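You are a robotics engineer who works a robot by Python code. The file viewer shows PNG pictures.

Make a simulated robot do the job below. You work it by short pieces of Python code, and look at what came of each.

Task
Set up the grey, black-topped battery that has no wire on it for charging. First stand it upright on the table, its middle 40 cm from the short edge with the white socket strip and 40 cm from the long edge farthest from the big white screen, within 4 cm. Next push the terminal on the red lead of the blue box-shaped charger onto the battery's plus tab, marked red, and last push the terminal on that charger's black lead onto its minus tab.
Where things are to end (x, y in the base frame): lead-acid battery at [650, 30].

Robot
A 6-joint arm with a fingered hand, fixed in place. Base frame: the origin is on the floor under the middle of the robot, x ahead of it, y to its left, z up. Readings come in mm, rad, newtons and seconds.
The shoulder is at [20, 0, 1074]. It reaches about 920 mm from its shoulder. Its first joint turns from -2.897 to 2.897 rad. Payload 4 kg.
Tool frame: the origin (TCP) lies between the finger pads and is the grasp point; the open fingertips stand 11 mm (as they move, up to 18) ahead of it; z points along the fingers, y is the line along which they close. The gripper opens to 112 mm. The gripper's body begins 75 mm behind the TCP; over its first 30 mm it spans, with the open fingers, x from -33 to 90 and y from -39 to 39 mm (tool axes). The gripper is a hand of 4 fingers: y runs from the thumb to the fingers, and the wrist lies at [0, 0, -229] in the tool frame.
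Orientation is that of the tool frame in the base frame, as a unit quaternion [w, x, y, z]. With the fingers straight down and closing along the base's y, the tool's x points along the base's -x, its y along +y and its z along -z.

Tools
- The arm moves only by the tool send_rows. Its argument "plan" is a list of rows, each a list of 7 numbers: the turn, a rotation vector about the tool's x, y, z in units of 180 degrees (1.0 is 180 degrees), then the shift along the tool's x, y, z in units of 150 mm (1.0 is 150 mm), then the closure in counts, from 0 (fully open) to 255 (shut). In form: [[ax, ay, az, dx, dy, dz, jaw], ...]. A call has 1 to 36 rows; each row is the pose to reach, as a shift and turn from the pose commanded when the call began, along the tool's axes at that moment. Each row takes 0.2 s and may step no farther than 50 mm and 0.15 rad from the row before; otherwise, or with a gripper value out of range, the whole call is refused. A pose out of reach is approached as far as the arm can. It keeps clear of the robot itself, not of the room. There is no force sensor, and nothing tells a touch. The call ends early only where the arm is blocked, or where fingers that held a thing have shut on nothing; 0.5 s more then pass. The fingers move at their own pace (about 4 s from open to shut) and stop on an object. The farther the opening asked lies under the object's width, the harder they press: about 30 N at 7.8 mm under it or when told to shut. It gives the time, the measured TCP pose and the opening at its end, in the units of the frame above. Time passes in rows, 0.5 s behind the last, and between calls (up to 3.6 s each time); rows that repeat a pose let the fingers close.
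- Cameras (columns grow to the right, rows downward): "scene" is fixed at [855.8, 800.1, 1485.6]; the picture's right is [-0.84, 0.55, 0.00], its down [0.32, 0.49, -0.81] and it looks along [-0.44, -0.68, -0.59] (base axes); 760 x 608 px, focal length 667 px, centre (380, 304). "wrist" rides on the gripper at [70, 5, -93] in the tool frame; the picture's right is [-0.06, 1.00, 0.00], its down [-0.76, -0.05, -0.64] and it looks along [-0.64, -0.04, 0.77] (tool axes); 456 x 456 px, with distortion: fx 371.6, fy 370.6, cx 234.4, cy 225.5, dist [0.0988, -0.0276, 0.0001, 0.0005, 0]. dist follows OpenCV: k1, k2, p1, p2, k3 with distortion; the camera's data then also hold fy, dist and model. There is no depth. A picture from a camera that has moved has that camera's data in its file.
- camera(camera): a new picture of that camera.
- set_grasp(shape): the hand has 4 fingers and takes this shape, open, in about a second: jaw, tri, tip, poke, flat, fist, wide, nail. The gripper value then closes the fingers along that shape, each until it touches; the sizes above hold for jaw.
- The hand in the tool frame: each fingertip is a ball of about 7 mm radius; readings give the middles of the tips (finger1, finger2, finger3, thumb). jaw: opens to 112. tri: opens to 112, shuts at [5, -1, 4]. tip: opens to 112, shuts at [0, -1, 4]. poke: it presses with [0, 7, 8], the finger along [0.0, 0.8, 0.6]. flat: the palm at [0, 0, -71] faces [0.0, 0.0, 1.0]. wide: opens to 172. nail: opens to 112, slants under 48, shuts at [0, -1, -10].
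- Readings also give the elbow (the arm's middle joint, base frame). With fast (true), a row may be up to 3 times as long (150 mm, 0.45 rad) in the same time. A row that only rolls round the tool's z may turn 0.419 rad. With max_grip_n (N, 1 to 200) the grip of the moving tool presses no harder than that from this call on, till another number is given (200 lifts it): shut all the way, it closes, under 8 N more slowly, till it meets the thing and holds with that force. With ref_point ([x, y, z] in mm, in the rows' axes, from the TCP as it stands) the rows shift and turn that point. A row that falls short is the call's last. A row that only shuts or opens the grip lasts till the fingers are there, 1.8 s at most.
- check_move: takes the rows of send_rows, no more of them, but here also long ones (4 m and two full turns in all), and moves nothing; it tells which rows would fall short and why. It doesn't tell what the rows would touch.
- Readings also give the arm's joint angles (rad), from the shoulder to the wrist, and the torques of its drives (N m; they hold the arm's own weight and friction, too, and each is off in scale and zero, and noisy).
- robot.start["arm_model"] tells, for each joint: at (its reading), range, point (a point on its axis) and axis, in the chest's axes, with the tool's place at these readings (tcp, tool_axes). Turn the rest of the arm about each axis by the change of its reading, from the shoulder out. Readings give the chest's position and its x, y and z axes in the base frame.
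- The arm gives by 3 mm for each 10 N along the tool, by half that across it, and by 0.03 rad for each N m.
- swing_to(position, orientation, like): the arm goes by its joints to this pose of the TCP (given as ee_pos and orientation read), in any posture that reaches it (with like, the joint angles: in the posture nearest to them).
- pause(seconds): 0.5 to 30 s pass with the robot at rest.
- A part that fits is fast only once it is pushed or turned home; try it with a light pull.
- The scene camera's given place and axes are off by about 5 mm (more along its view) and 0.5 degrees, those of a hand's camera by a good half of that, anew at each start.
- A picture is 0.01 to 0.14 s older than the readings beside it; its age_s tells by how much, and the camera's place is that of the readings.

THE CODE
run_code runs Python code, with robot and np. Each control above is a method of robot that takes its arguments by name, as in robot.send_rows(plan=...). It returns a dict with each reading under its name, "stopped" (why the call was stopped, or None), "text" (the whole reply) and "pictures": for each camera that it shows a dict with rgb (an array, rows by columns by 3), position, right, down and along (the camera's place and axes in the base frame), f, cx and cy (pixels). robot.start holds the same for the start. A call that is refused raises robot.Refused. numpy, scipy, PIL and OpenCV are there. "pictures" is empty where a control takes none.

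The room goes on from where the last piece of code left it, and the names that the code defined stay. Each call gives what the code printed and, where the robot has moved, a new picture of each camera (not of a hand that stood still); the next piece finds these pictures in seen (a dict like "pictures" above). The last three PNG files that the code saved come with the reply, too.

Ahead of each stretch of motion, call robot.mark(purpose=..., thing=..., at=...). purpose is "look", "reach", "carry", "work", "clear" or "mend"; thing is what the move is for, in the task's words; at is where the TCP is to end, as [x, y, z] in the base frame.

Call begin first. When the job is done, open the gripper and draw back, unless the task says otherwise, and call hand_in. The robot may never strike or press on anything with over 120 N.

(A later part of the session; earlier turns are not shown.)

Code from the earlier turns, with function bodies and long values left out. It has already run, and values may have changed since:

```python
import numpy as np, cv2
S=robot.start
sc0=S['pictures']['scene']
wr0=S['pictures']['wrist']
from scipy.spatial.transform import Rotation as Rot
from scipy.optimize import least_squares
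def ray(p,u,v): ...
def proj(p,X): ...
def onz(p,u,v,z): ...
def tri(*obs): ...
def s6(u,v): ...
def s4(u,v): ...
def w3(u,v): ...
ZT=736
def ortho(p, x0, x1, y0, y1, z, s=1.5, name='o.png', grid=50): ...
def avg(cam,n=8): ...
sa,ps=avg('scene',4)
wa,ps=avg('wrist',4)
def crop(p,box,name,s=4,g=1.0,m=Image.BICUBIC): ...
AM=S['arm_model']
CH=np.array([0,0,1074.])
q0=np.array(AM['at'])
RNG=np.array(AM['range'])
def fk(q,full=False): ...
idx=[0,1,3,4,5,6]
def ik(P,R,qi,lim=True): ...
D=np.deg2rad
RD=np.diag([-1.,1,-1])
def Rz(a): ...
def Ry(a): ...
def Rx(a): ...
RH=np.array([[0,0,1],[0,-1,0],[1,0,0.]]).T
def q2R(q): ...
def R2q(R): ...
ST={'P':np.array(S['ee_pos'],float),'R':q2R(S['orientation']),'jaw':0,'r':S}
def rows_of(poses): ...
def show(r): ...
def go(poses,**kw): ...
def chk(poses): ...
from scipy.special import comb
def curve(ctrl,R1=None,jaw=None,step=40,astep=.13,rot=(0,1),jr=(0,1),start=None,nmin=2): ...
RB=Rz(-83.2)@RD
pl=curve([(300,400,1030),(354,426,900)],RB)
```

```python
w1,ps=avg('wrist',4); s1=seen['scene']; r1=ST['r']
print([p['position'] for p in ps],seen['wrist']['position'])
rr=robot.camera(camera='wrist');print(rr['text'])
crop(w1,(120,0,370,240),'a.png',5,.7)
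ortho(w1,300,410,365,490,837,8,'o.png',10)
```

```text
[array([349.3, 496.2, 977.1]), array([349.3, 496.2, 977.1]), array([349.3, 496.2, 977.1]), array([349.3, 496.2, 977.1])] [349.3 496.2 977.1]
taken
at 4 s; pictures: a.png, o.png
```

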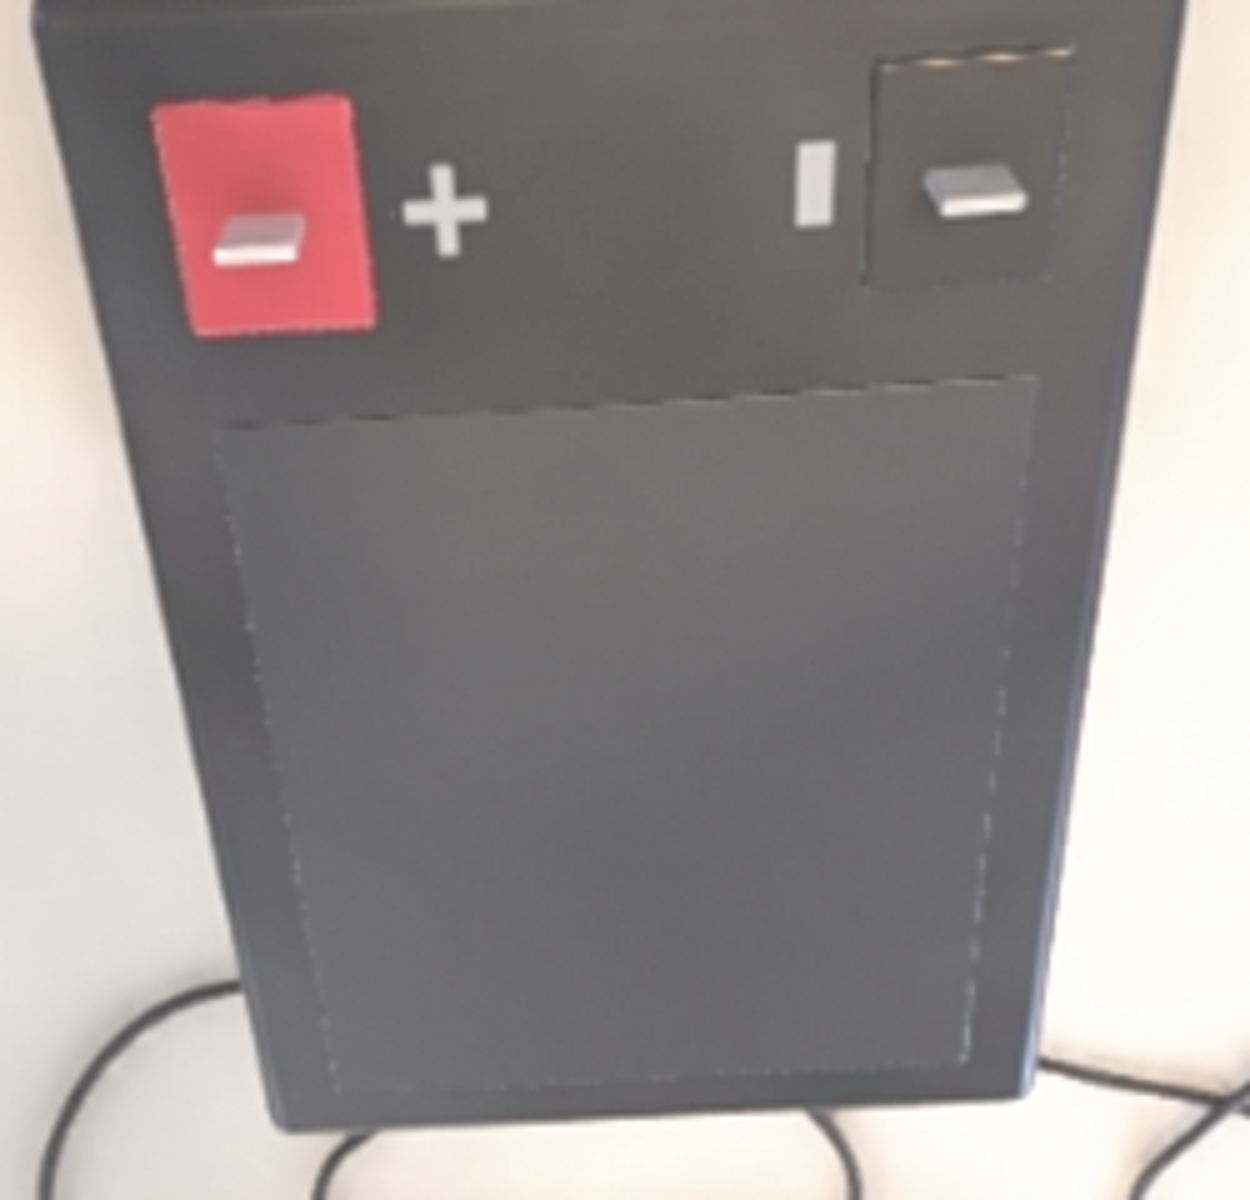

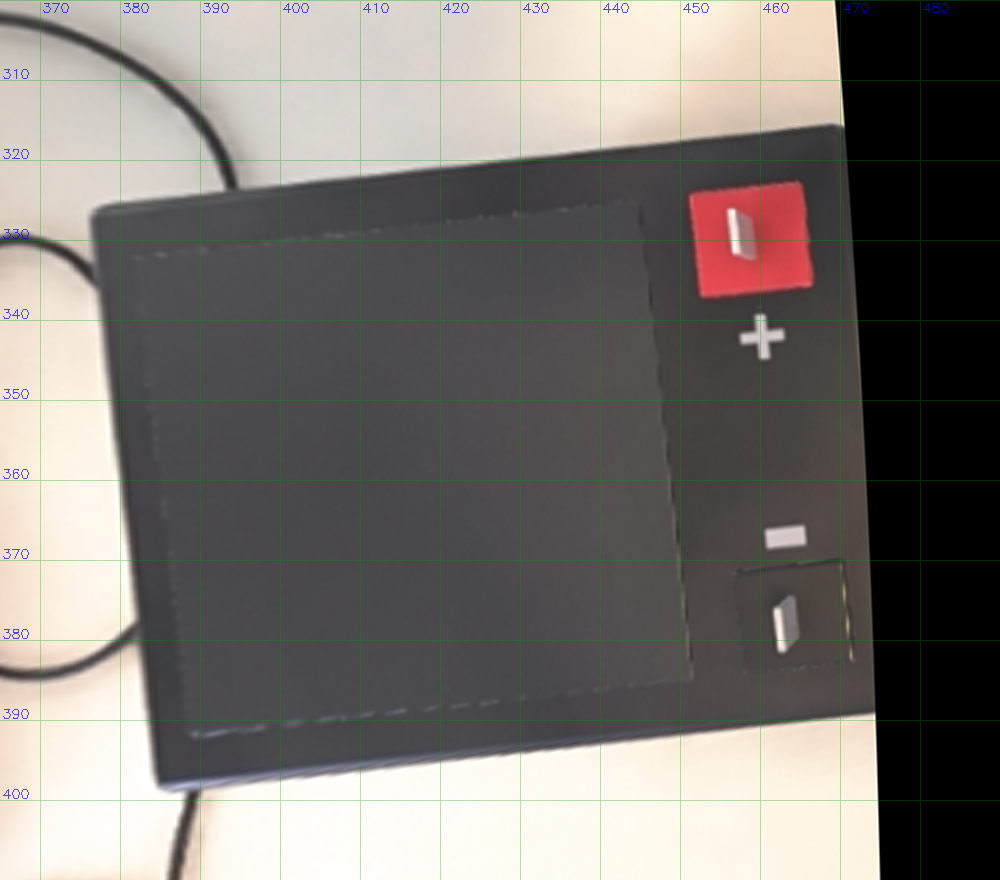

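```python
def c5(u,v): return (120+u/5-.5,v/5-.5)
print(tri((wa,330+372/16-.5,160+465/16-.5),(w1,*c5(445,210))))
print(tri((wa,330+364/16-.5,160+770/16-.5),(w1,*c5(815,184))))
RB=Rz(-83.6)@RD
pl=curve([(356.3,427.5,860),(356.3,427.5,814)],RB,jaw=45,step=22)
pl+=[(pl[-1][0],RB,255)]
r=go(pl)
```

```text
(array([341.98, 459.44, 834.22]), [0.2, 0.2])
(array([367.4 , 462.42, 832.96]), [0.3, 0.3])
t 6.8 stop None pos [355.6, 427.6, 813.0] cmd [356.3 427.5 814. ] rot err deg [-0.24 -0.09  0.25] w 62.6
 tips [[18.2, 37.5, 3.8], [-0.3, 38.0, 4.0], [-19.3, 38.3, 5.0], [-0.1, -40.7, 3.1]]
 q [-0.906, 0.958, 0.0, 1.569, 0.003, 0.616, 0.791] tau [-0.42, -22.92, -1.11, -3.82, -0.15, 0.03, 0.04]
at 7 s; pictures: scene, wrist
```

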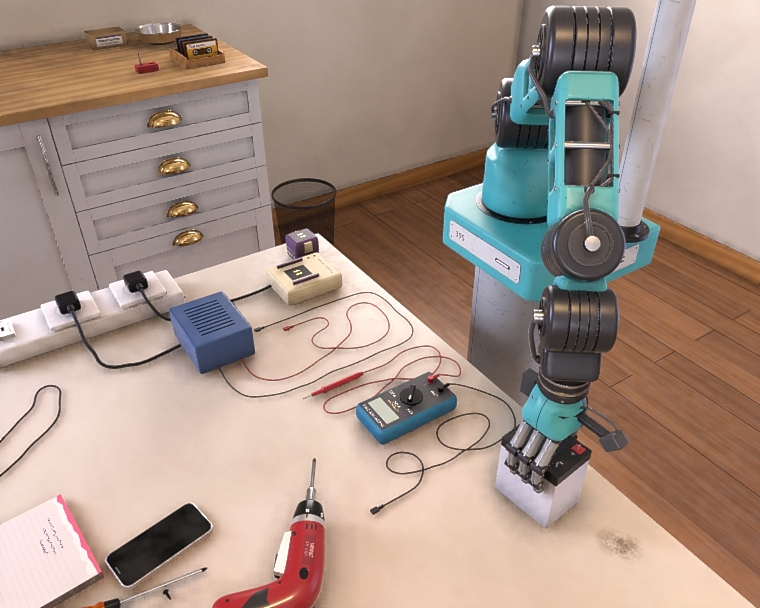

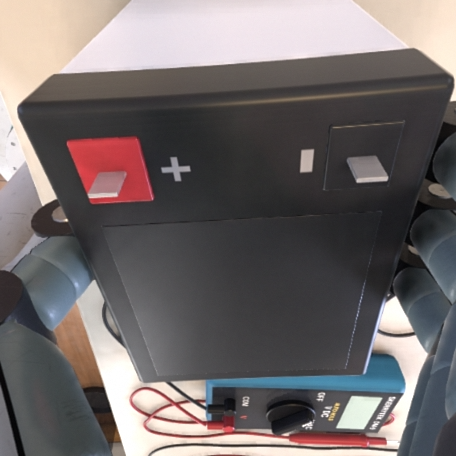

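```python
w2,_=avg('wrist',4); s2=seen['scene']; r2=ST['r']
PSI=3.0
RP=Rz(PSI)@RD
robot.mark(purpose='carry',thing='grey, black-topped battery',at=[670,32,814])
pl=curve([(356,427,930),(400,370,930),(630,80,930),(670,32,920),(670,32,838)],RP,step=36,rot=(.12,.9))
print(len(pl)); print(np.array([p[0] for p in pl]))
r=go(pl)
```

```text
31
[[356.4  427.3  823.09]
 [356.87 426.62 833.23]
 [357.95 425.15 843.96]
 [359.94 422.52 854.85]
 [363.14 418.34 865.54]
 [367.89 412.2  875.7 ]
 [374.5  403.71 885.1 ]
 [383.21 392.56 893.54]
 [394.22 378.53 900.92]
 [407.58 361.54 907.17]
 [423.23 341.67 912.27]
 [441.   319.17 916.25]
 [460.56 294.44 919.14]
 [481.48 268.02 920.99]
 [503.24 240.58 921.86]
 [525.27 212.84 921.78]
 [546.97 185.56 920.8 ]
 [567.76 159.44 918.94]
 [587.14 135.14 916.21]
 [604.69 113.16 912.64]
 [620.11  93.9  908.23]
 [633.21  77.56 903.01]
 [643.96  64.17 897.03]
 [652.44  53.64 890.36]
 [658.84  45.72 883.11]
 [663.42  40.06 875.42]
 [666.49  36.28 867.46]
 [668.39  33.96 859.48]
 [669.43  32.69 851.71]
 [669.89  32.13 844.45]
 [670.    32.   838.  ]]
t 13.4 stop None pos [671.4, 31.8, 837.6] cmd [670.  32. 838.] rot err deg [-0.23 -0.01 -0.02] w 62.6
 tips [[18.2, 37.5, 3.8], [-0.2, 38.2, 4.4], [-19.3, 38.3, 5.0], [-0.1, -40.7, 3.1]]
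 q [-0.051, 1.176, 0.0, 0.932, 0.01, 1.033, -1.581] tau [0.41, -36.72, -0.5, -9.42, 0.02, -0.02, 0.02]
at 13 s; pictures: scene, wrist
```

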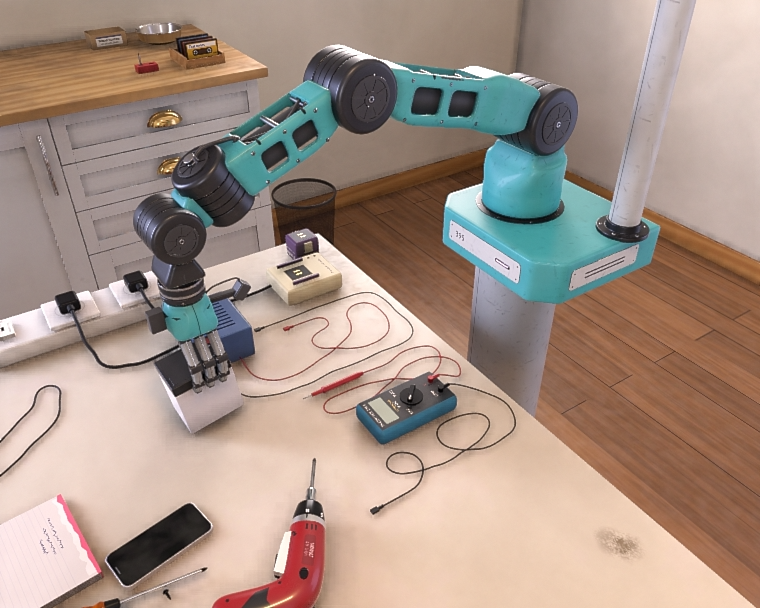

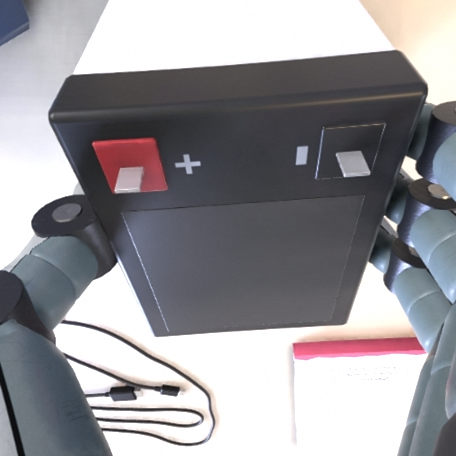

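```python
w3_=seen['wrist']; s3=seen['scene']; r3=ST['r']
w3b,_=avg('wrist',3)
print(np.abs(w3b['rgb'].astype(float)-w3_['rgb']).mean())
crop(w2,(0,0,456,456),'a.png',3,.6)
crop(w3b,(0,0,456,456),'b.png',3,.6)
crop(s3,(130,310,290,450),'c.png',7,.8)
```

```text
1.2347084359290037
at 13 s; pictures: a.png, b.png, c.png
```

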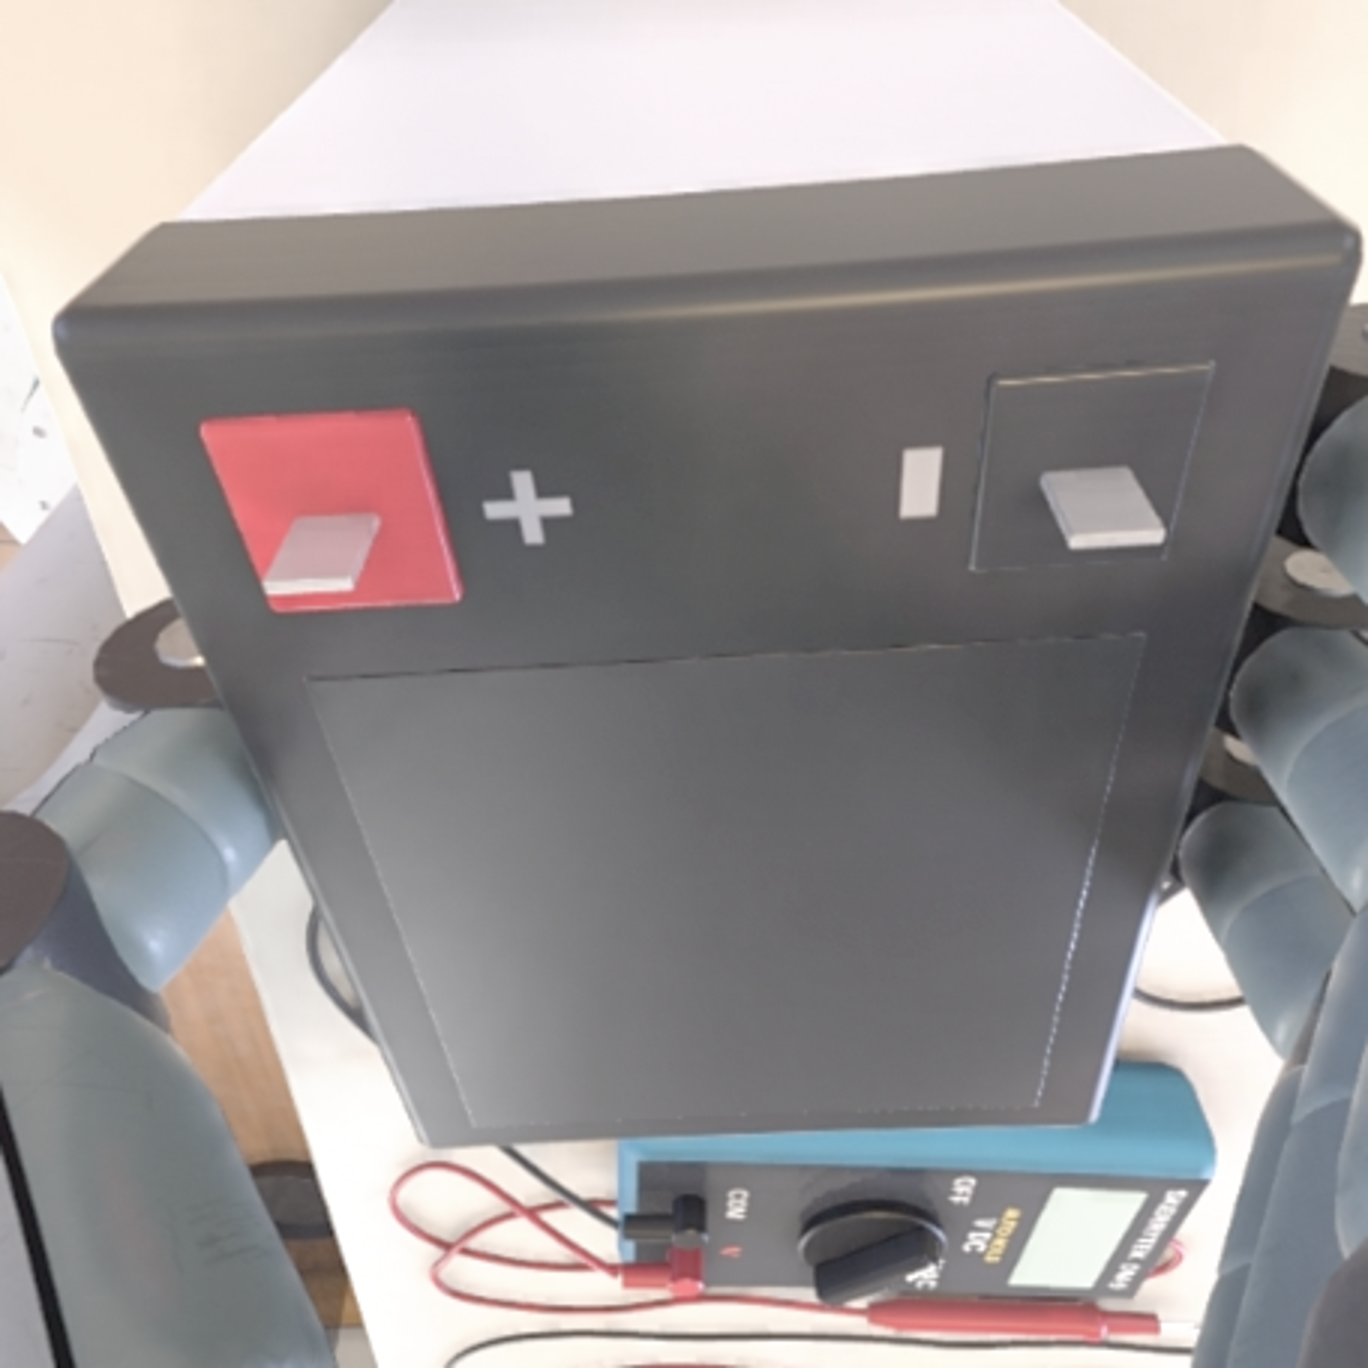

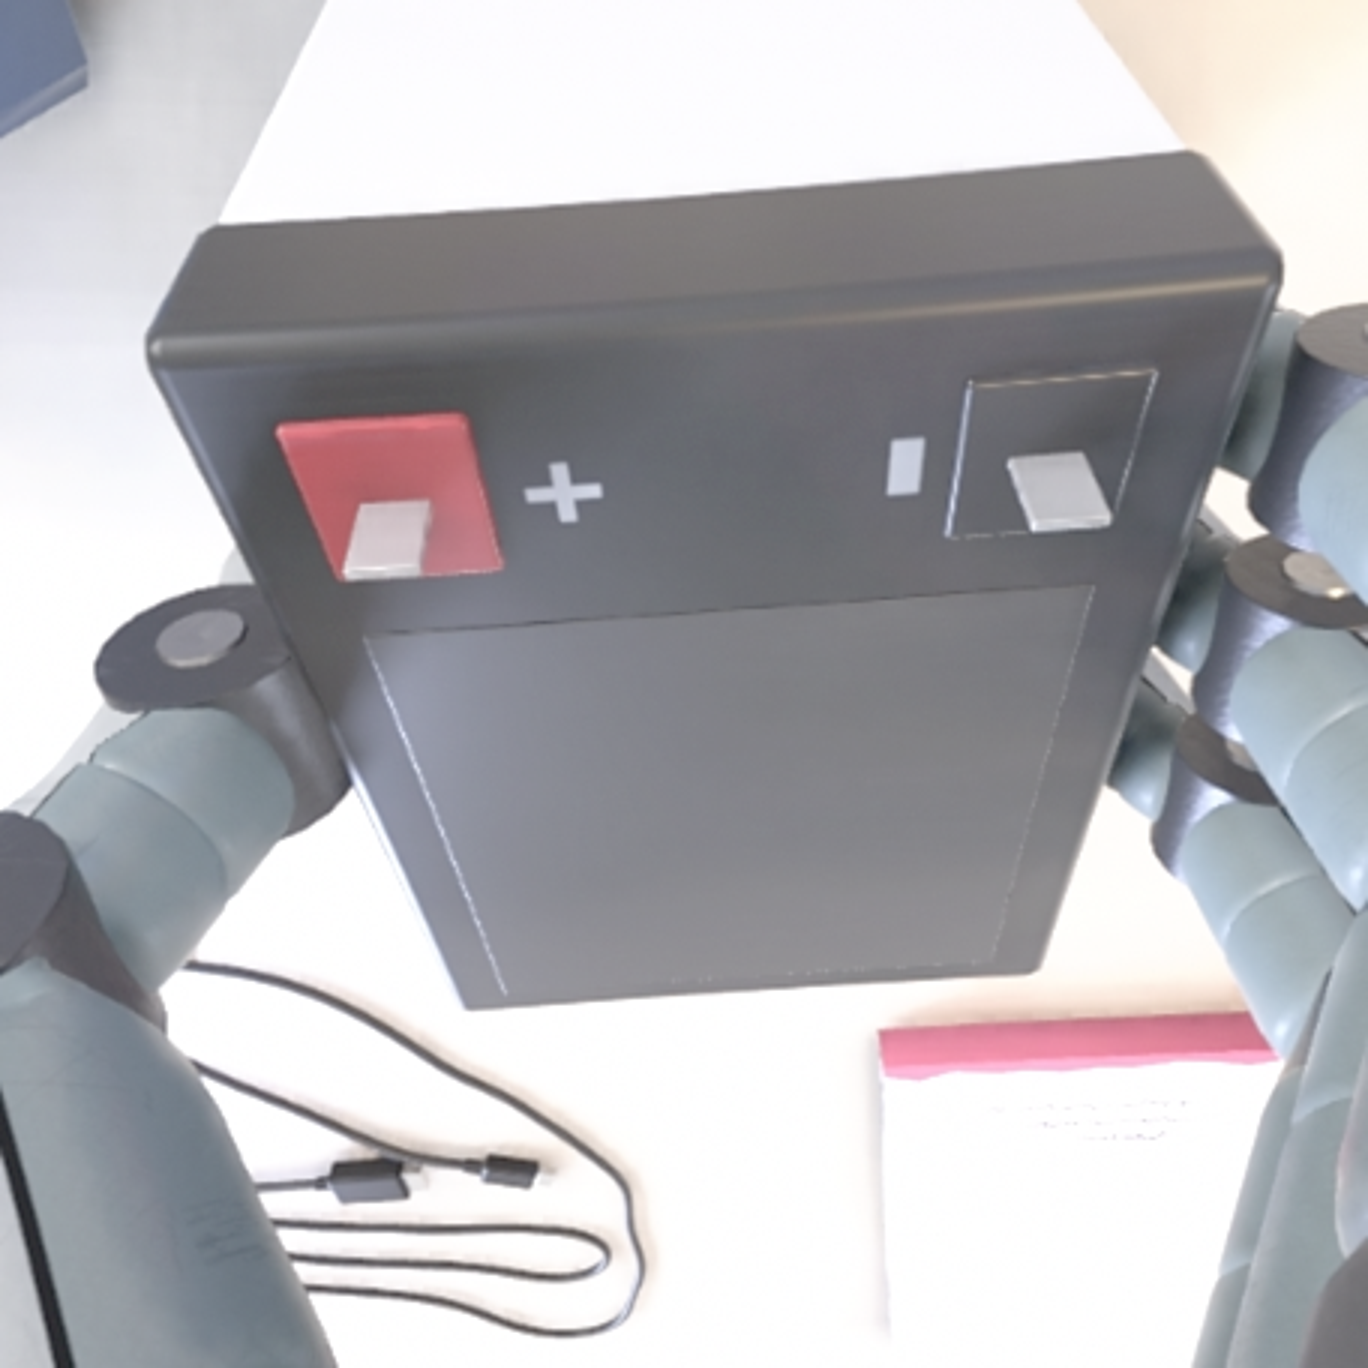

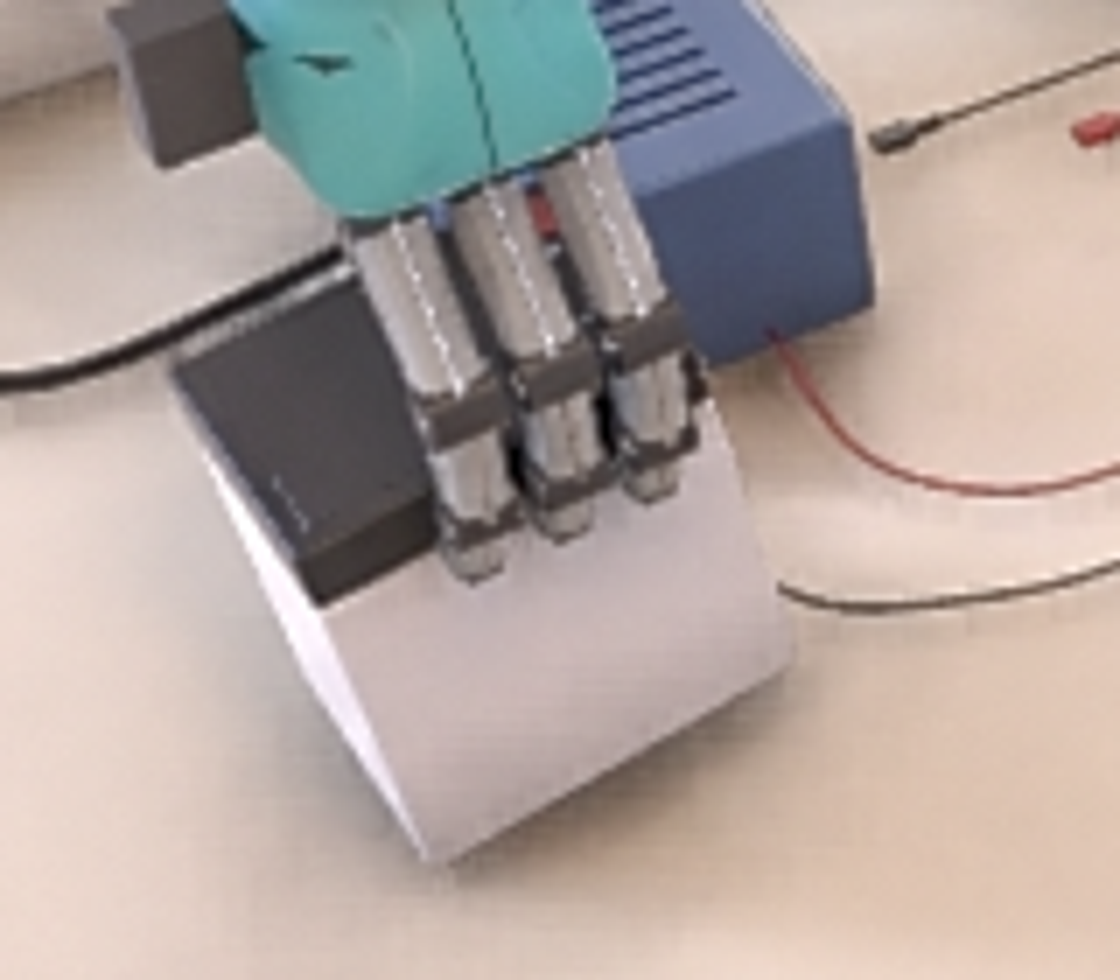

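```python
names=['plus','minus','rbl','rbr','rtl','rtr','kbl','kbr','ktl','ktr','pnl','pnr','pfl','pfr']
O2=[(527,508),(921,483),(300,517),(380,513),(263,582),(354,578),(1041,473),(1128,466),(1070,536),(1165,530),(306,680),(1144,633),(472,1127),(1037,1105)]
O3=[(563,492),(906,466),(362,503),(431,499),(345,569),(421,565),(1008,458),(1082,453),(1031,519),(1111,515),(364,636),(1093,586),(506,994),(996,961)]
O1=[(445,210),(815,184),(231,217),(305,213),(214,253),(296,249),(924,171),(1007,165),(941,203),(1026,197),(218,429),(1036,376),(337,1090),(964,1062)]
O1=np.array([c5(*o) for o in O1]);O2=np.array([w3(*o) for o in O2]);O3=np.array([w3(*o) for o in O3])
def bm(m):
    ys,yt,w,zb,zt,xn,xf,yp,zp=m; t=-.4   # origin: midway between the tabs, on the lid
    return np.array([[0,-ys,0],[0,ys,0],[t,-yt-w,zb],[t,-yt+w,zb],[t,-yt-w,zt],[t,-yt+w,zt],[t,yt-w,zb],[t,yt+w,zb],[t,yt-w,zt],[t,yt+w,zt],[xn,-yp,zp],[xn,yp,zp],[xf,-yp,zp],[xf,yp,zp]])
def T(x,X): return Rot.from_rotvec(x[3:6]).apply(X)+x[:3]
m0=[12,23,2.4,1,9,12,72,29,.3]
def f(x):
    M=bm(x[:9]);return np.r_[(proj(w1,T(x[9:15],M))-O1).ravel(),(proj(w2,T(x[15:21],M))-O2).ravel(),(proj(w3b,T(x[21:27],M))-O3).ravel(),(x[11]-x[17])*10]
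x0=np.r_[m0,353,461,836,0,0,D(-83.6),353,461,836,0,0,D(-83.6),640,30,850,0,0,0]
s=least_squares(f,x0);x=s.x
print(np.sqrt(np.mean(s.fun**2)),x[:9])
for k in (9,15,21): print(x[k:k+3],Rot.from_rotvec(x[k+3:k+6]).as_euler('xyz',degrees=True))
BM=x[:9].copy(); X3=x[21:27].copy(); X2=x[15:21].copy()
# lid corners in the battery frame
for uv in [(55,330),(1362,240),(424,1147),(1095,1122)]:
    o,d=ray(w2,*w3(*uv));Rb=Rot.from_rotvec(X2[3:]);o=Rb.inv().apply(o-X2[:3]);d=Rb.inv().apply(d);print(o+d*(-1-o[2])/d[2])
bot=np.array([[-11,-34,-101],[-11,34,-101],[78,34,-101],[78,-34,-101.]])
print(T(X3,bot));print(T(X2,bot));print((proj(s3,T(X3,bot))-[130,310]+.5)*7)
```

```text
1.127384539510326 [11.8  21.96  2.44  0.43  7.2  12.66 71.24 28.   -0.25]
[353.4  463.97 846.84] [ -0.41   0.06 -83.68]
[353.71 464.1  846.84] [ -0.59  -0.32 -83.72]
[639.16  33.95 863.63] [-2.47  7.32  2.63]
[-11.59 -34.28  -1.  ]
[-11.8  34.1  -1. ]
[ 75.8  -33.87  -1.  ]
[76.24 34.63 -1.  ]
[[617.37  -5.42 766.41]
 [613.88  62.43 763.5 ]
 [702.06  66.48 752.16]
 [705.55  -1.37 755.07]]
[[317.73 470.64 746.14]
 [385.32 478.07 745.44]
 [395.05 389.61 745.94]
 [327.46 382.18 746.64]]
[[695.44 437.9 ]
 [833.73 614.06]
 [465.97 823.03]
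 [338.09 632.3 ]]
at 13 s; pictures: none, as the robot has not moved
```

```python
res=s.fun[:-1].reshape(3,14,2)
for i,n in enumerate(names): print(n,res[:,i].ravel())
print(w1['position'],w2['position'],w3b['position'])
for p,r in((wr0,S),(w1,r1),(w2,r2),(w3b,r3)):
    R=q2R(r['orientation']);print(R.T@(p['position']-r['ee_pos']),np.round(R.T@p['right'],4).tolist(),np.round(R.T@p['along'],4).tolist())
def s7(u,v): return (130+u/7-.5,310+v/7-.5)
for r,p in ((S,sa),(r3,s3)):
    R=q2R(r['orientation']);tp=np.array(r['fingertips'])@R.T+r['ee_pos']
    print(proj(p,tp), (proj(p,tp)-[130,310]+.5)*7,(proj(p,tp)-[560,110]+.5)*6)
```

```text
plus [-2.74  0.44 -4.21 -0.09 -4.13  0.03]
minus [-2.31  0.65 -4.28  0.38 -4.05  0.47]
rbl [ 0.25  0.19  0.1  -0.09  0.57  0.08]
rbr [ 0.78  0.19  0.94 -0.15  1.66 -0.1 ]
rtl [ 0.77 -0.66  1.55 -0.07  0.57  0.14]
rtr [ 0.37 -0.68  1.11 -0.27  0.88 -0.17]
kbl [ 0.91  0.27  0.79 -0.02  0.79 -0.21]
kbr [ 0.14  0.18  0.54  0.31  0.7  -0.53]
ktl [ 0.75 -0.09  1.34 -0.16  1.18  0.69]
ktr [ 0.31 -0.23  1.04 -0.19  0.74 -0.01]
pnl [-0.23 -0.08  0.35  0.14  0.73 -0.21]
pnr [ 0.6   0.24  0.43  0.38  0.75 -0.57]
pfl [ 0.21 -0.07 -0.14  0.2  -0.14  0.02]
pfr [ 0.17 -0.42 -0.36 -0.27 -0.94  0.43]
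[349.3 496.2 977.1] [351.5 498.9 905.2] [600.3  33.5 931.4]
[ 70.27   5.21 -92.53] [-0.0649, 0.9979, -0.0008] [-0.6435, -0.0414, 0.7643]
[ 71.77   4.22 -91.9 ] [-0.0665, 0.9978, 0.0009] [-0.6418, -0.0434, 0.7657]
[ 70.9    4.29 -92.5 ] [-0.0668, 0.9978, -0.0014] [-0.6395, -0.0416, 0.7676]
[ 70.93   5.02 -93.81] [-0.0599, 0.9981, 0.0021] [-0.6399, -0.0399, 0.7674]
[[668.14 259.11]
 [659.4  263.4 ]
 [649.21 268.95]
 [582.01 220.1 ]] [[3770.51 -352.75]
 [3709.31 -322.72]
 [3637.99 -283.83]
 [3167.6  -625.81]] [[651.87 897.64]
 [599.41 923.38]
 [538.28 956.72]
 [135.08 663.59]]
[[220.92 374.38]
 [209.43 380.05]
 [197.09 385.79]
 [187.19 350.7 ]] [[639.97 454.15]
 [559.51 493.84]
 [473.11 534.02]
 [403.84 288.39]] [[-2031.46  1589.27]
 [-2100.42  1623.29]
 [-2174.48  1657.73]
 [-2233.85  1447.19]]
at 13 s; pictures: none, as the robot has not moved
```

```python
def bm(m):
    ys,yt,w,zb,zt,xn,xf,yp,zp,yo,xo=m; t=-.4
    return np.array([[xo,-ys+yo,0],[xo,ys+yo,0],[t,-yt-w,zb],[t,-yt+w,zb],[t,-yt-w,zt],[t,-yt+w,zt],[t,yt-w,zb],[t,yt+w,zb],[t,yt-w,zt],[t,yt+w,zt],[xn,-yp,zp],[xn,yp,zp],[xf,-yp,zp],[xf,yp,zp]])
def f(x):
    M=bm(x[:11]);return np.r_[(proj(w1,T(x[11:17],M))-O1).ravel(),(proj(w2,T(x[17:23],M))-O2).ravel(),(proj(w3b,T(x[23:29],M))-O3).ravel(),(x[13]-x[19])*10]
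s=least_squares(f,np.r_[x[:9],.7,0,x[9:]]);x=s.x
print(np.sqrt(np.mean(s.fun**2)),x[:11])
for k in (11,17,23): print(x[k:k+3],Rot.from_rotvec(x[k+3:k+6]).as_euler('xyz',degrees=True))
BM=x[:11].copy(); X3=x[23:29].copy(); X2=x[17:23].copy()
for uv in [(55,330),(1362,240),(424,1147),(1095,1122)]:
    o,d=ray(w2,*w3(*uv));Rb=Rot.from_rotvec(X2[3:]);o=Rb.inv().apply(o-X2[:3]);d=Rb.inv().apply(d);print(o+d*(-1-o[2])/d[2])
bot=np.array([[-11.5,-34,-101],[-11.5,34,-101],[77,34,-101],[77,-34,-101.]])
print(T(X3,bot));print(T(X2,bot));print((proj(s3,T(X3,bot))-[130,310]+.5)*7); print((proj(sa,T(X2,bot))-[470,390]+.5)*6)
top=bot*[1,1,0];print((proj(sa,T(X2,top))-[470,390]+.5)*6);print((proj(s3,T(X3,top))-[130,310]+.5)*7); print((proj(wa,T(X2,top))+.5)*3)
crop(w1,(130,260,440,456),'a.png',4,.9)
crop(wa,(50,140,250,330),'b.png',6,1)
crop(sa,(290,350,470,530),'c.png',7,1)
```

```text
0.2846396332415493 [11.72 21.98  2.44  0.06  6.83 12.54 70.94 27.94 -0.47  0.97 -0.23]
[353.24 463.91 847.21] [ -0.25  -0.12 -83.57]
[353.52 464.08 847.21] [ -0.32  -0.33 -83.51]
[639.22  33.78 863.99] [-2.24  7.31  2.84]
[-11.8  -33.93  -1.  ]
[-11.88  34.03  -1.  ]
[ 75.27 -33.83  -1.  ]
[75.34 34.23 -1.  ]
[[617.05  -5.3  766.67]
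 [613.34  62.55 764.03]
 [701.02  66.9  752.77]
 [704.72  -0.95 755.41]]
[[317.95 471.01 746.33]
 [385.51 478.7  745.96]
 [395.51 390.76 746.47]
 [327.95 383.08 746.85]]
[[696.79 436.81]
 [835.9  611.69]
 [470.9  820.25]
 [342.07 630.85]]
[[662.91 661.93]
 [468.91 829.99]
 [161.21 573.34]
 [355.37 424.4 ]]
[[748.77 357.33]
 [543.99 524.67]
 [209.91 269.54]
 [415.24 122.51]]
[[588.52 122.07]
 [732.59 295.26]
 [337.09 506.97]
 [205.17 318.17]]
[[1122.45  525.18]
 [1110.24  689.18]
 [ 853.84  722.82]
 [ 834.3   569.34]]
at 13 s; pictures: a.png, b.png, c.png
```

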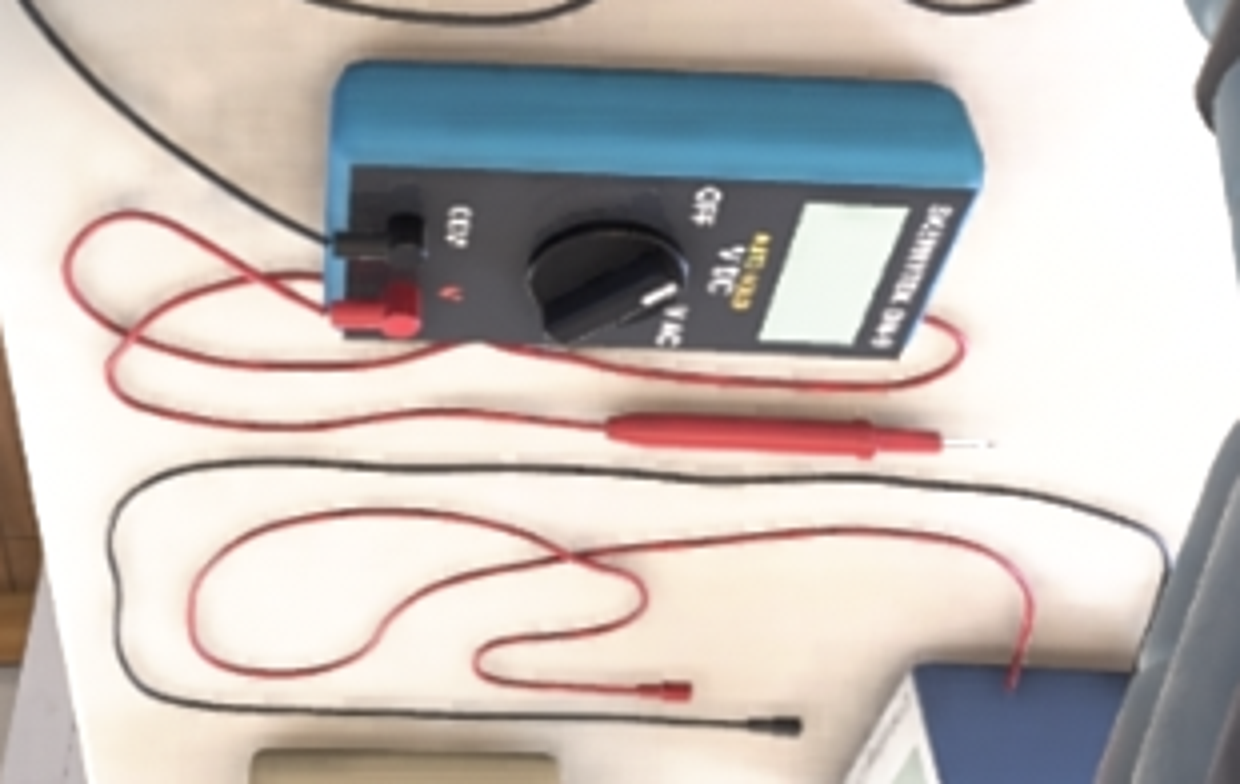

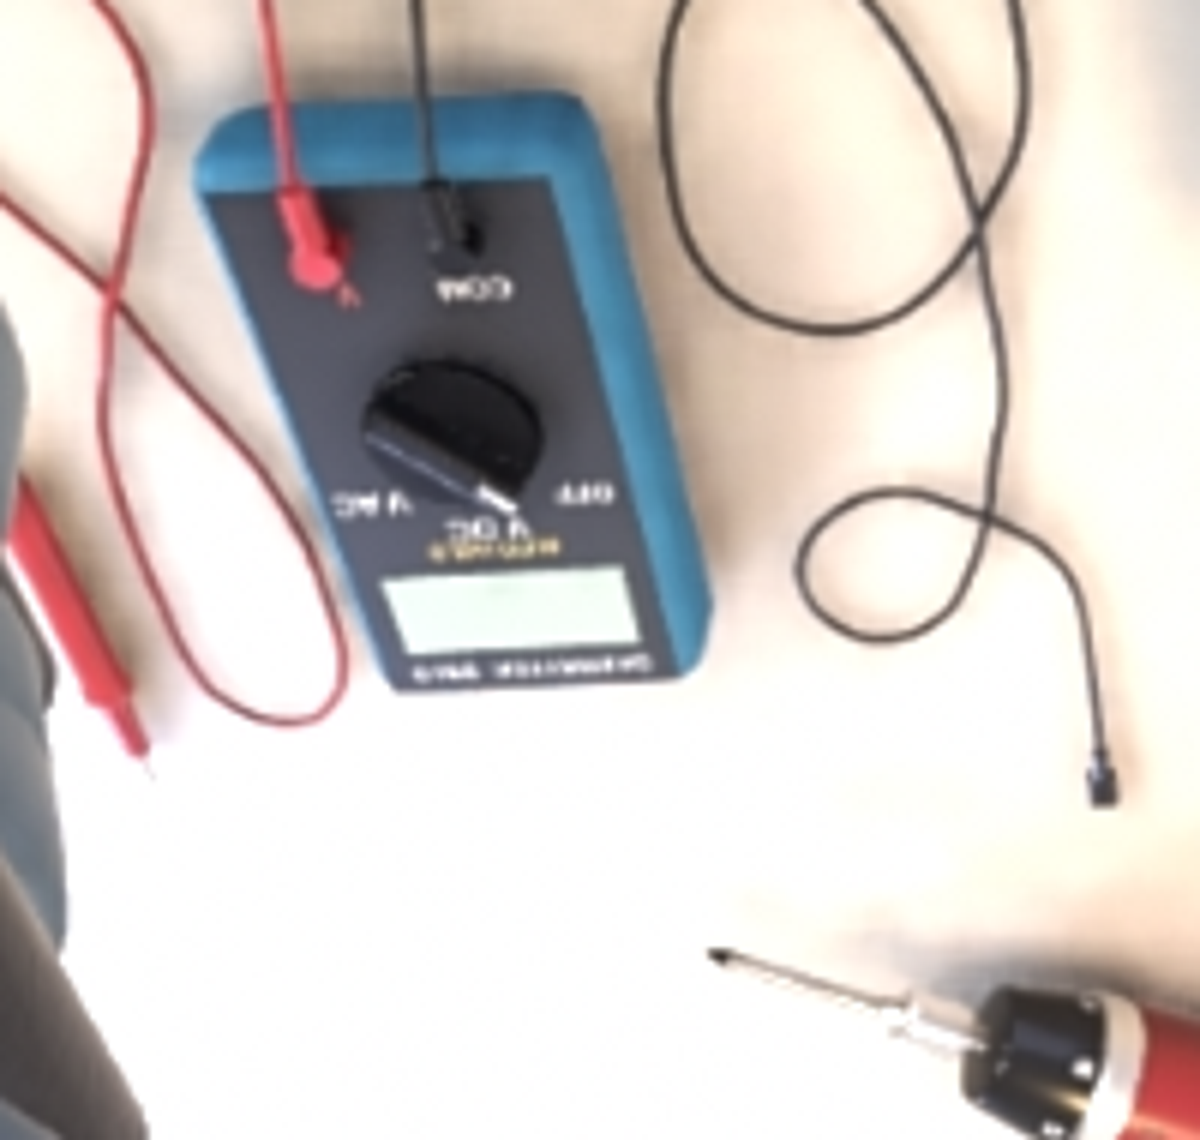

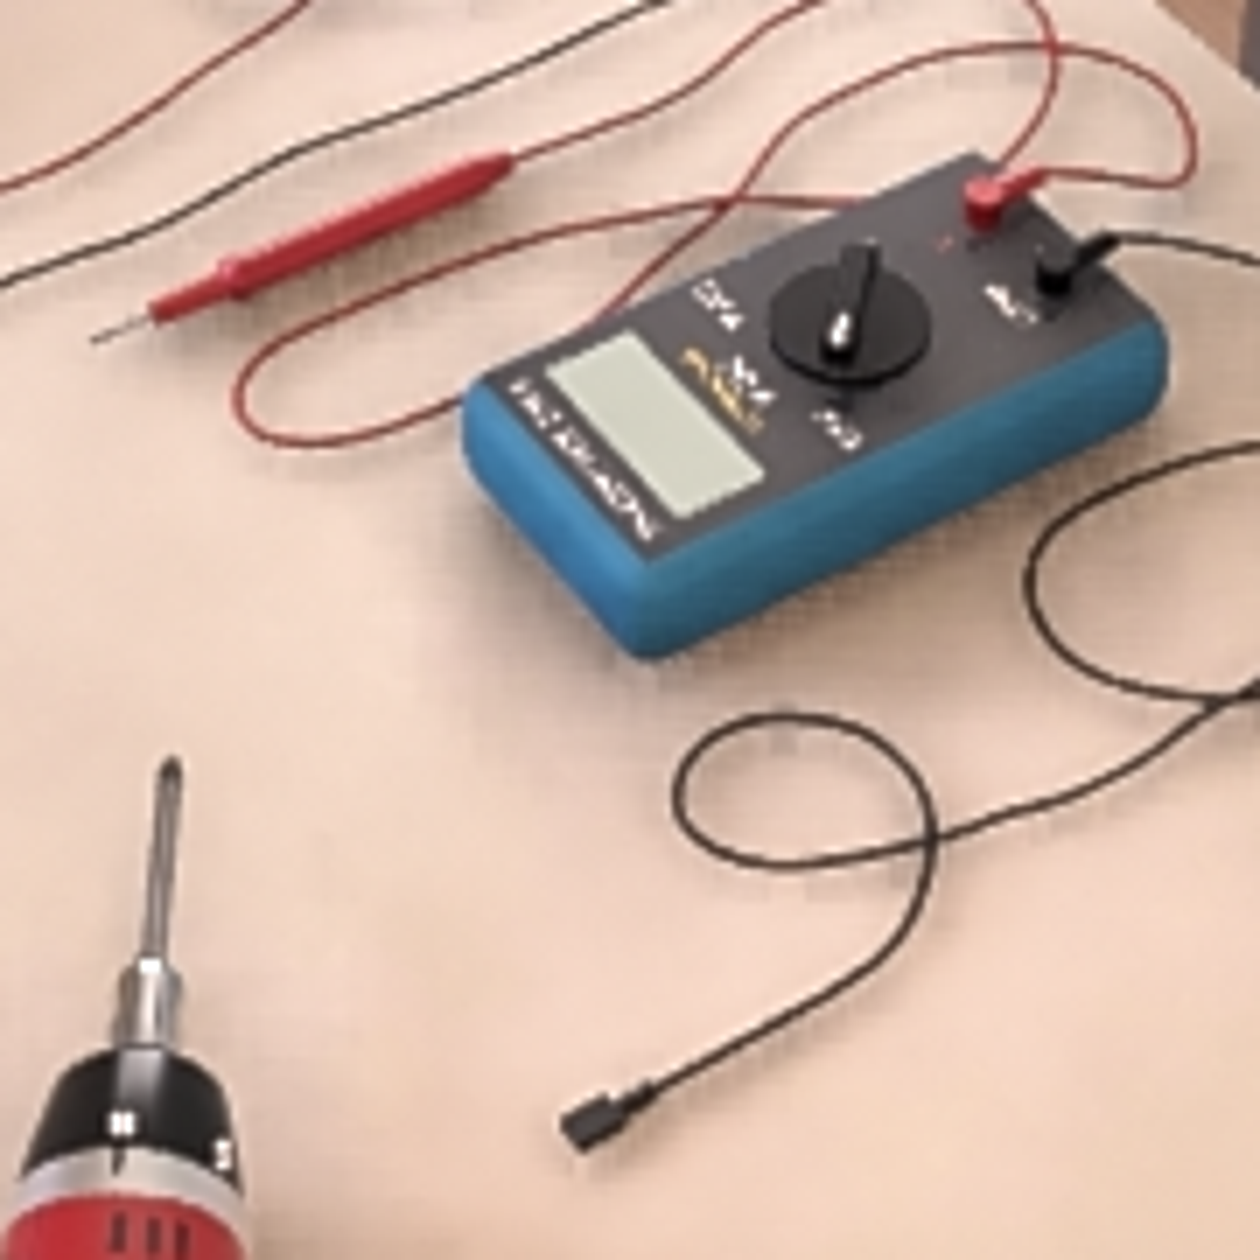

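```python
def C(ox,oy,s): return lambda u,v:(ox+u/s-.5,oy+v/s-.5)
# nominal mount from readings
Ms=[];ts=[]
for p,r in((wr0,S),(w1,r1),(w2,r2),(w3b,r3)):
    R=q2R(r['orientation']);ts.append(R.T@(p['position']-r['ee_pos']));Ms.append(R.T@np.c_[p['right'],p['down'],p['along']])
MT=np.array([70.2,4.9,-92.8]);MR=Rot.from_matrix(Ms).mean().as_matrix()
SH={}
def addshot(n,p,r,Pc=None,Rc=None):
    Rw=Rot.from_matrix(np.c_[p['right'],p['down'],p['along']]).as_matrix()@MR.T; Pw=p['position']-Rw@MT
    Ps=[Pw,np.array(r['ee_pos'])];Rs=[Rw,q2R(r['orientation'])]
    print(n,Pw,r['ee_pos'],Pc)
    if Pc is not None: Ps.append(np.array(Pc,float));Rs.append(Rc)
    SH[n]=dict(P=np.mean(Ps,0),R=Rot.from_matrix(Rs).mean().as_matrix(),p=p,r=r,Pc=Pc,Rc=Rc)
addshot('w0',wa,S,[193,350.3,1052.7],RD);addshot('w1',w1,r1,[354,426,885],Rz(-83.2)@RD);addshot('w2',w2,r2,[356.3,427.5,814],RB);addshot('w3',w3b,r3)
OB=[]
def ob(shot,c,sig=.4,**k):
    for n,uv in k.items(): OB.append((shot,n,np.array(c(*uv)),sig))
ob('w1',C(130,260,4),l1=(805,203),l2=(909,208),l3=(857,345),l4=(759,340),pr=(941,442),rx=(572,555),rt=(678,690),kt=(788,725))
ob('w0',C(50,140,6),l4=(383,579),l1=(622,567),l2=(641,641),l3=(408,655),mt=(1102,787),mx=(988,517),pr=(140,755),dt=(708,953))
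ob('s',C(290,350,7),l4=(633,331),l1=(767,472),l2=(682,517),l3=(545,371),mt=(592,1124),mx=(932,838),pr=(155,315),dt=(172,757))
ob('w2',w3,l1=(1052,1187),l2=(1147,1192),l3=(1096,1288),l4=(1008,1282),pr=(1160,1323))
ob('s',s4,rx=(748,551));ob('s',C(240,310,16),rt=(745,297),kt=(282,314))
ob('w0',C(330,160,16),A_plus=(372,465),A_minus=(364,770));ob('s',C(540,432,18),A_plus=(592,390),A_minus=(385,560))
I=lambda u,v:(u,v)
ob('w1',I,**{'A_'+n:o for n,o in zip(names,O1)});ob('w2',I,**{'B_'+n:o for n,o in zip(names,O2)});ob('w3',I,**{'C_'+n:o for n,o in zip(names,O3)})
BP={'A':x[11:17].copy(),'B':x[17:23].copy(),'C':x[23:29].copy()}
CAL=dict(w=np.zeros(6),s=np.zeros(6),k=np.zeros(4),bm=BM.copy());PT={};DS={}
def wcam(P,R,cal=None,p=None):
    cal=cal or CAL; c=cal['w']; M=R@MR@Rot.from_rotvec(c[3:]).as_matrix(); q=dict(p or wa)
    k=cal['k']
    q.update(position=P+R@(MT+MR@c[:3]),right=M[:,0],down=M[:,1],along=M[:,2],f=371.6*(1+k[0]),fy=370.6*(1+k[0]),cx=234.4+k[1],cy=225.5+k[2]);return q
SR=Rot.from_matrix(np.c_[sc0['right'],sc0['down'],sc0['along']]).as_matrix()
def scam(p=None,cal=None):
    cal=cal or CAL; c=cal['s'];M=SR@Rot.from_rotvec(c[3:]).as_matrix();q=dict(p or sa)
    q.update(position=sc0['position']+SR@c[:3],right=M[:,0],down=M[:,1],along=M[:,2],f=666.9*(1+cal['k'][3]));return q
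def shotpose(n,ds=None):
    d=(ds or DS).get(n,np.zeros(6));return SH[n]['P']+d[:3],Rot.from_rotvec(d[3:]).as_matrix()@SH[n]['R']
def cam(n,cal=None,ds=None): return scam(cal=cal) if n=='s' else wcam(*shotpose(n,ds),cal,SH[n]['p'])
EXTRA=[]
def bundle(ks=(.004,.7,.7,.002),verbose=True):
    pn=sorted({n for _,n,_,_ in OB if n[1:2]!='_'})
    for n in pn:
        if n not in PT: PT[n]=tri(*[(cam(s),*uv) for s,m,uv,_ in OB if m==n])[0]
    for n in SH: DS.setdefault(n,np.zeros(6))
    keys=[(CAL,k) for k in CAL]+[(DS,k) for k in SH]+[(BP,k) for k in BP]+[(PT,k) for k in pn]
    x0=np.concatenate([d[k] for d,k in keys])
    def un(x):
        o={id(CAL):{},id(DS):{},id(BP):{},id(PT):{}};i=0
        for d,k in keys: o[id(d)][k]=x[i:i+len(d[k])];i+=len(d[k])
        return o[id(CAL)],o[id(DS)],o[id(BP)],o[id(PT)]
    shots=sorted({s for s,_,_,_ in OB});G={s:[o for o in OB if o[0]==s] for s in shots}
    def f(x,det=False):
        cal,ds,bp,pt=un(x);M=bm(cal['bm']);pt=dict(pt)
        for b in bp:
            for n,X in zip(names,T(bp[b],M)): pt[b+'_'+n]=X
        r=[]
        for s in shots:
            e=proj(cam(s,cal,ds),np.array([pt[o[1]] for o in G[s]]))-np.array([o[2] for o in G[s]])
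            if det: print(s,'rms',np.sqrt((e**2).mean()).round(2),[(o[1],ee.round(1).tolist()) for o,ee in zip(G[s],e) if np.abs(ee).max()>.9])
            r.append((e/np.array([o[3] for o in G[s]])[:,None]).ravel())
        r+=[cal['w']/[2.5,2.5,4,.005,.005,.005],cal['s']/[5,5,8,.009,.009,.009],cal['k']/ks]+[ds[n]/[.5,.5,.5,.002,.002,.002] for n in ds]
        for b in bp:
            if b!='C': r+=[Rot.from_rotvec(bp[b][3:]).apply([0,0,1])[:2]/.002,[(bp[b][2]-bp['A'][2])/.15]]
        r.append((bp['A'][:2]-bp['B'][:2])/.7)
        for g in EXTRA: r.append(np.ravel(g(cal,ds,bp,pt)))
        return np.concatenate(r)
    s=least_squares(f,x0,x_scale='jac',loss='soft_l1',f_scale=2)
    for d,o in zip((CAL,DS,BP,PT),un(s.x)): d.update({k:v.copy() for k,v in o.items()})
    sd=un(np.sqrt(np.diag(np.linalg.pinv(s.jac.T@s.jac))))
    if verbose:
        f(s.x,True);print('cost',s.cost)
        for k in 'ws': print(k,CAL[k][:3],np.rad2deg(CAL[k][3:]),'sd',sd[0][k][:3],np.rad2deg(sd[0][k][3:]))
        print('k',CAL['k'].round(4).tolist(),'bm',CAL['bm'],'cam in tool',MT+MR@CAL['w'][:3])
        for n in DS: print(n,DS[n][:3],np.rad2deg(DS[n][3:]))
        for b in BP: print(b,BP[b][:3],Rot.from_rotvec(BP[b][3:]).as_euler('xyz',degrees=True),sd[2][b][:3])
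        for n in pn: print(n,PT[n],sd[3][n])
    return sd
sd=bundle()
```

```text
w0 [ 193.11  350.85 1052.24] [192.9, 350.5, 1052.3] [193, 350.3, 1052.7]
w1 [352.54 425.69 884.46] [353.6, 424.3, 885.3] [354, 426, 885]
w2 [354.9  428.42 812.55] [355.6, 427.6, 813.0] [356.3, 427.5, 814]
w3 [670.51  32.03 838.49] [671.4, 31.8, 837.6] None
s rms 0.14 []
w0 rms 0.17 []
w1 rms 0.23 []
w2 rms 0.22 []
w3 rms 0.35 []
cost 30.360649509252312
w [-2.37  3.47  9.18] [0.04 0.23 0.22] sd [1.15 2.61 3.27] [0.17 0.2  0.22]
s [-0.58 -1.34  5.51] [ 0.07 -0.06  0.03] sd [4.17 3.75 5.33] [0.21 0.24 0.27]
k [0.0013, -0.1468, -0.1532, 0.0003] bm [11.72 21.97  2.44  0.1   6.86 12.49 70.97 27.9  -0.32  0.97 -0.2 ] cam in tool [ 61.81   1.98 -88.  ]
w0 [0.14 0.04 0.22] [ 0.04 -0.04 -0.02]
w1 [-0.18 -0.02 -0.04] [-0.    0.01  0.08]
w2 [ 0.05  0.01 -0.17] [ 0.05 -0.02 -0.05]
w3 [-0. -0.  0.] [ 0.  0. -0.]
A [352.7  454.9  842.81] [  0.02   0.02 -83.47] [1.02 1.12 4.02]
B [352.73 454.82 842.84] [ -0.03  -0.1  -83.56] [1.07 1.2  4.02]
C [648.2   31.62 858.62] [-1.88  7.39  2.73] [1.27 1.14 4.02]
dt [586.48 220.13 764.75] [1.74 1.92 4.38]
kt [ 519.63 -117.73  742.13] [2.37 4.01 4.77]
l1 [446.61 226.75 771.45] [1.1  1.51 4.25]
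l2 [468.8  226.92 771.71] [1.17 1.52 4.26]
l3 [470.01 174.69 771.74] [1.29 1.73 4.29]
l4 [446.97 174.83 771.29] [1.22 1.68 4.29]
mt [555.06 325.19 742.53] [1.55 1.65 4.39]
mx [461.05 305.33 743.63] [1.22 1.41 4.35]
pr [520.48  89.2  746.54] [1.69 2.27 4.45]
rt [474.61 -92.06 741.94] [2.19 3.88 4.75]
rx [425.19   3.77 741.31] [1.78 3.24 4.64]
at 13 s; pictures: none, as the robot has not moved
```

```python
sc=scam(sa);print([onz(sc,*s4(*uv),741) for uv in [(330,715),(370,740),(420,747),(500,742)]])
Rc=Rot.from_rotvec(BP['C'][3:]).as_matrix();Rn=Rz(PSI);Pn=np.array([637.5,30.5,BP['A'][2]-.8])
dR=Rn@Rc.T;Ph=Pn+dR@(ST['P']-BP['C'][:3]);Rh=dR@ST['R'];print(Ph)
robot.mark(purpose='carry',thing='grey, black-topped battery',at=Ph.tolist())
r=go(curve([Ph],Rh,step=4,astep=.03))
```

```text
[array([618.59,   0.47, 741.  ]), array([611.01,  22.82, 741.  ]), array([596.  ,  37.49, 741.  ]), array([568.11,  52.42, 741.  ])]
[661.73  31.69 824.35]
t 15.1 stop None pos [661.5, 30.4, 826.5] cmd [661.73  31.69 824.35] rot err deg [ 0.03 -0.23 -0.16] w 62.4
 tips [[18.2, 37.5, 3.8], [0.3, 38.2, 3.4], [-19.3, 38.3, 5.0], [-0.1, -40.7, 3.1]]
 q [-0.03, 1.084, 0.0, 1.208, -0.047, 0.719, -1.56] tau [-0.43, -32.08, -0.84, -8.69, 0.07, -0.67, 0.05]
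at 15 s; pictures: scene, wrist
```

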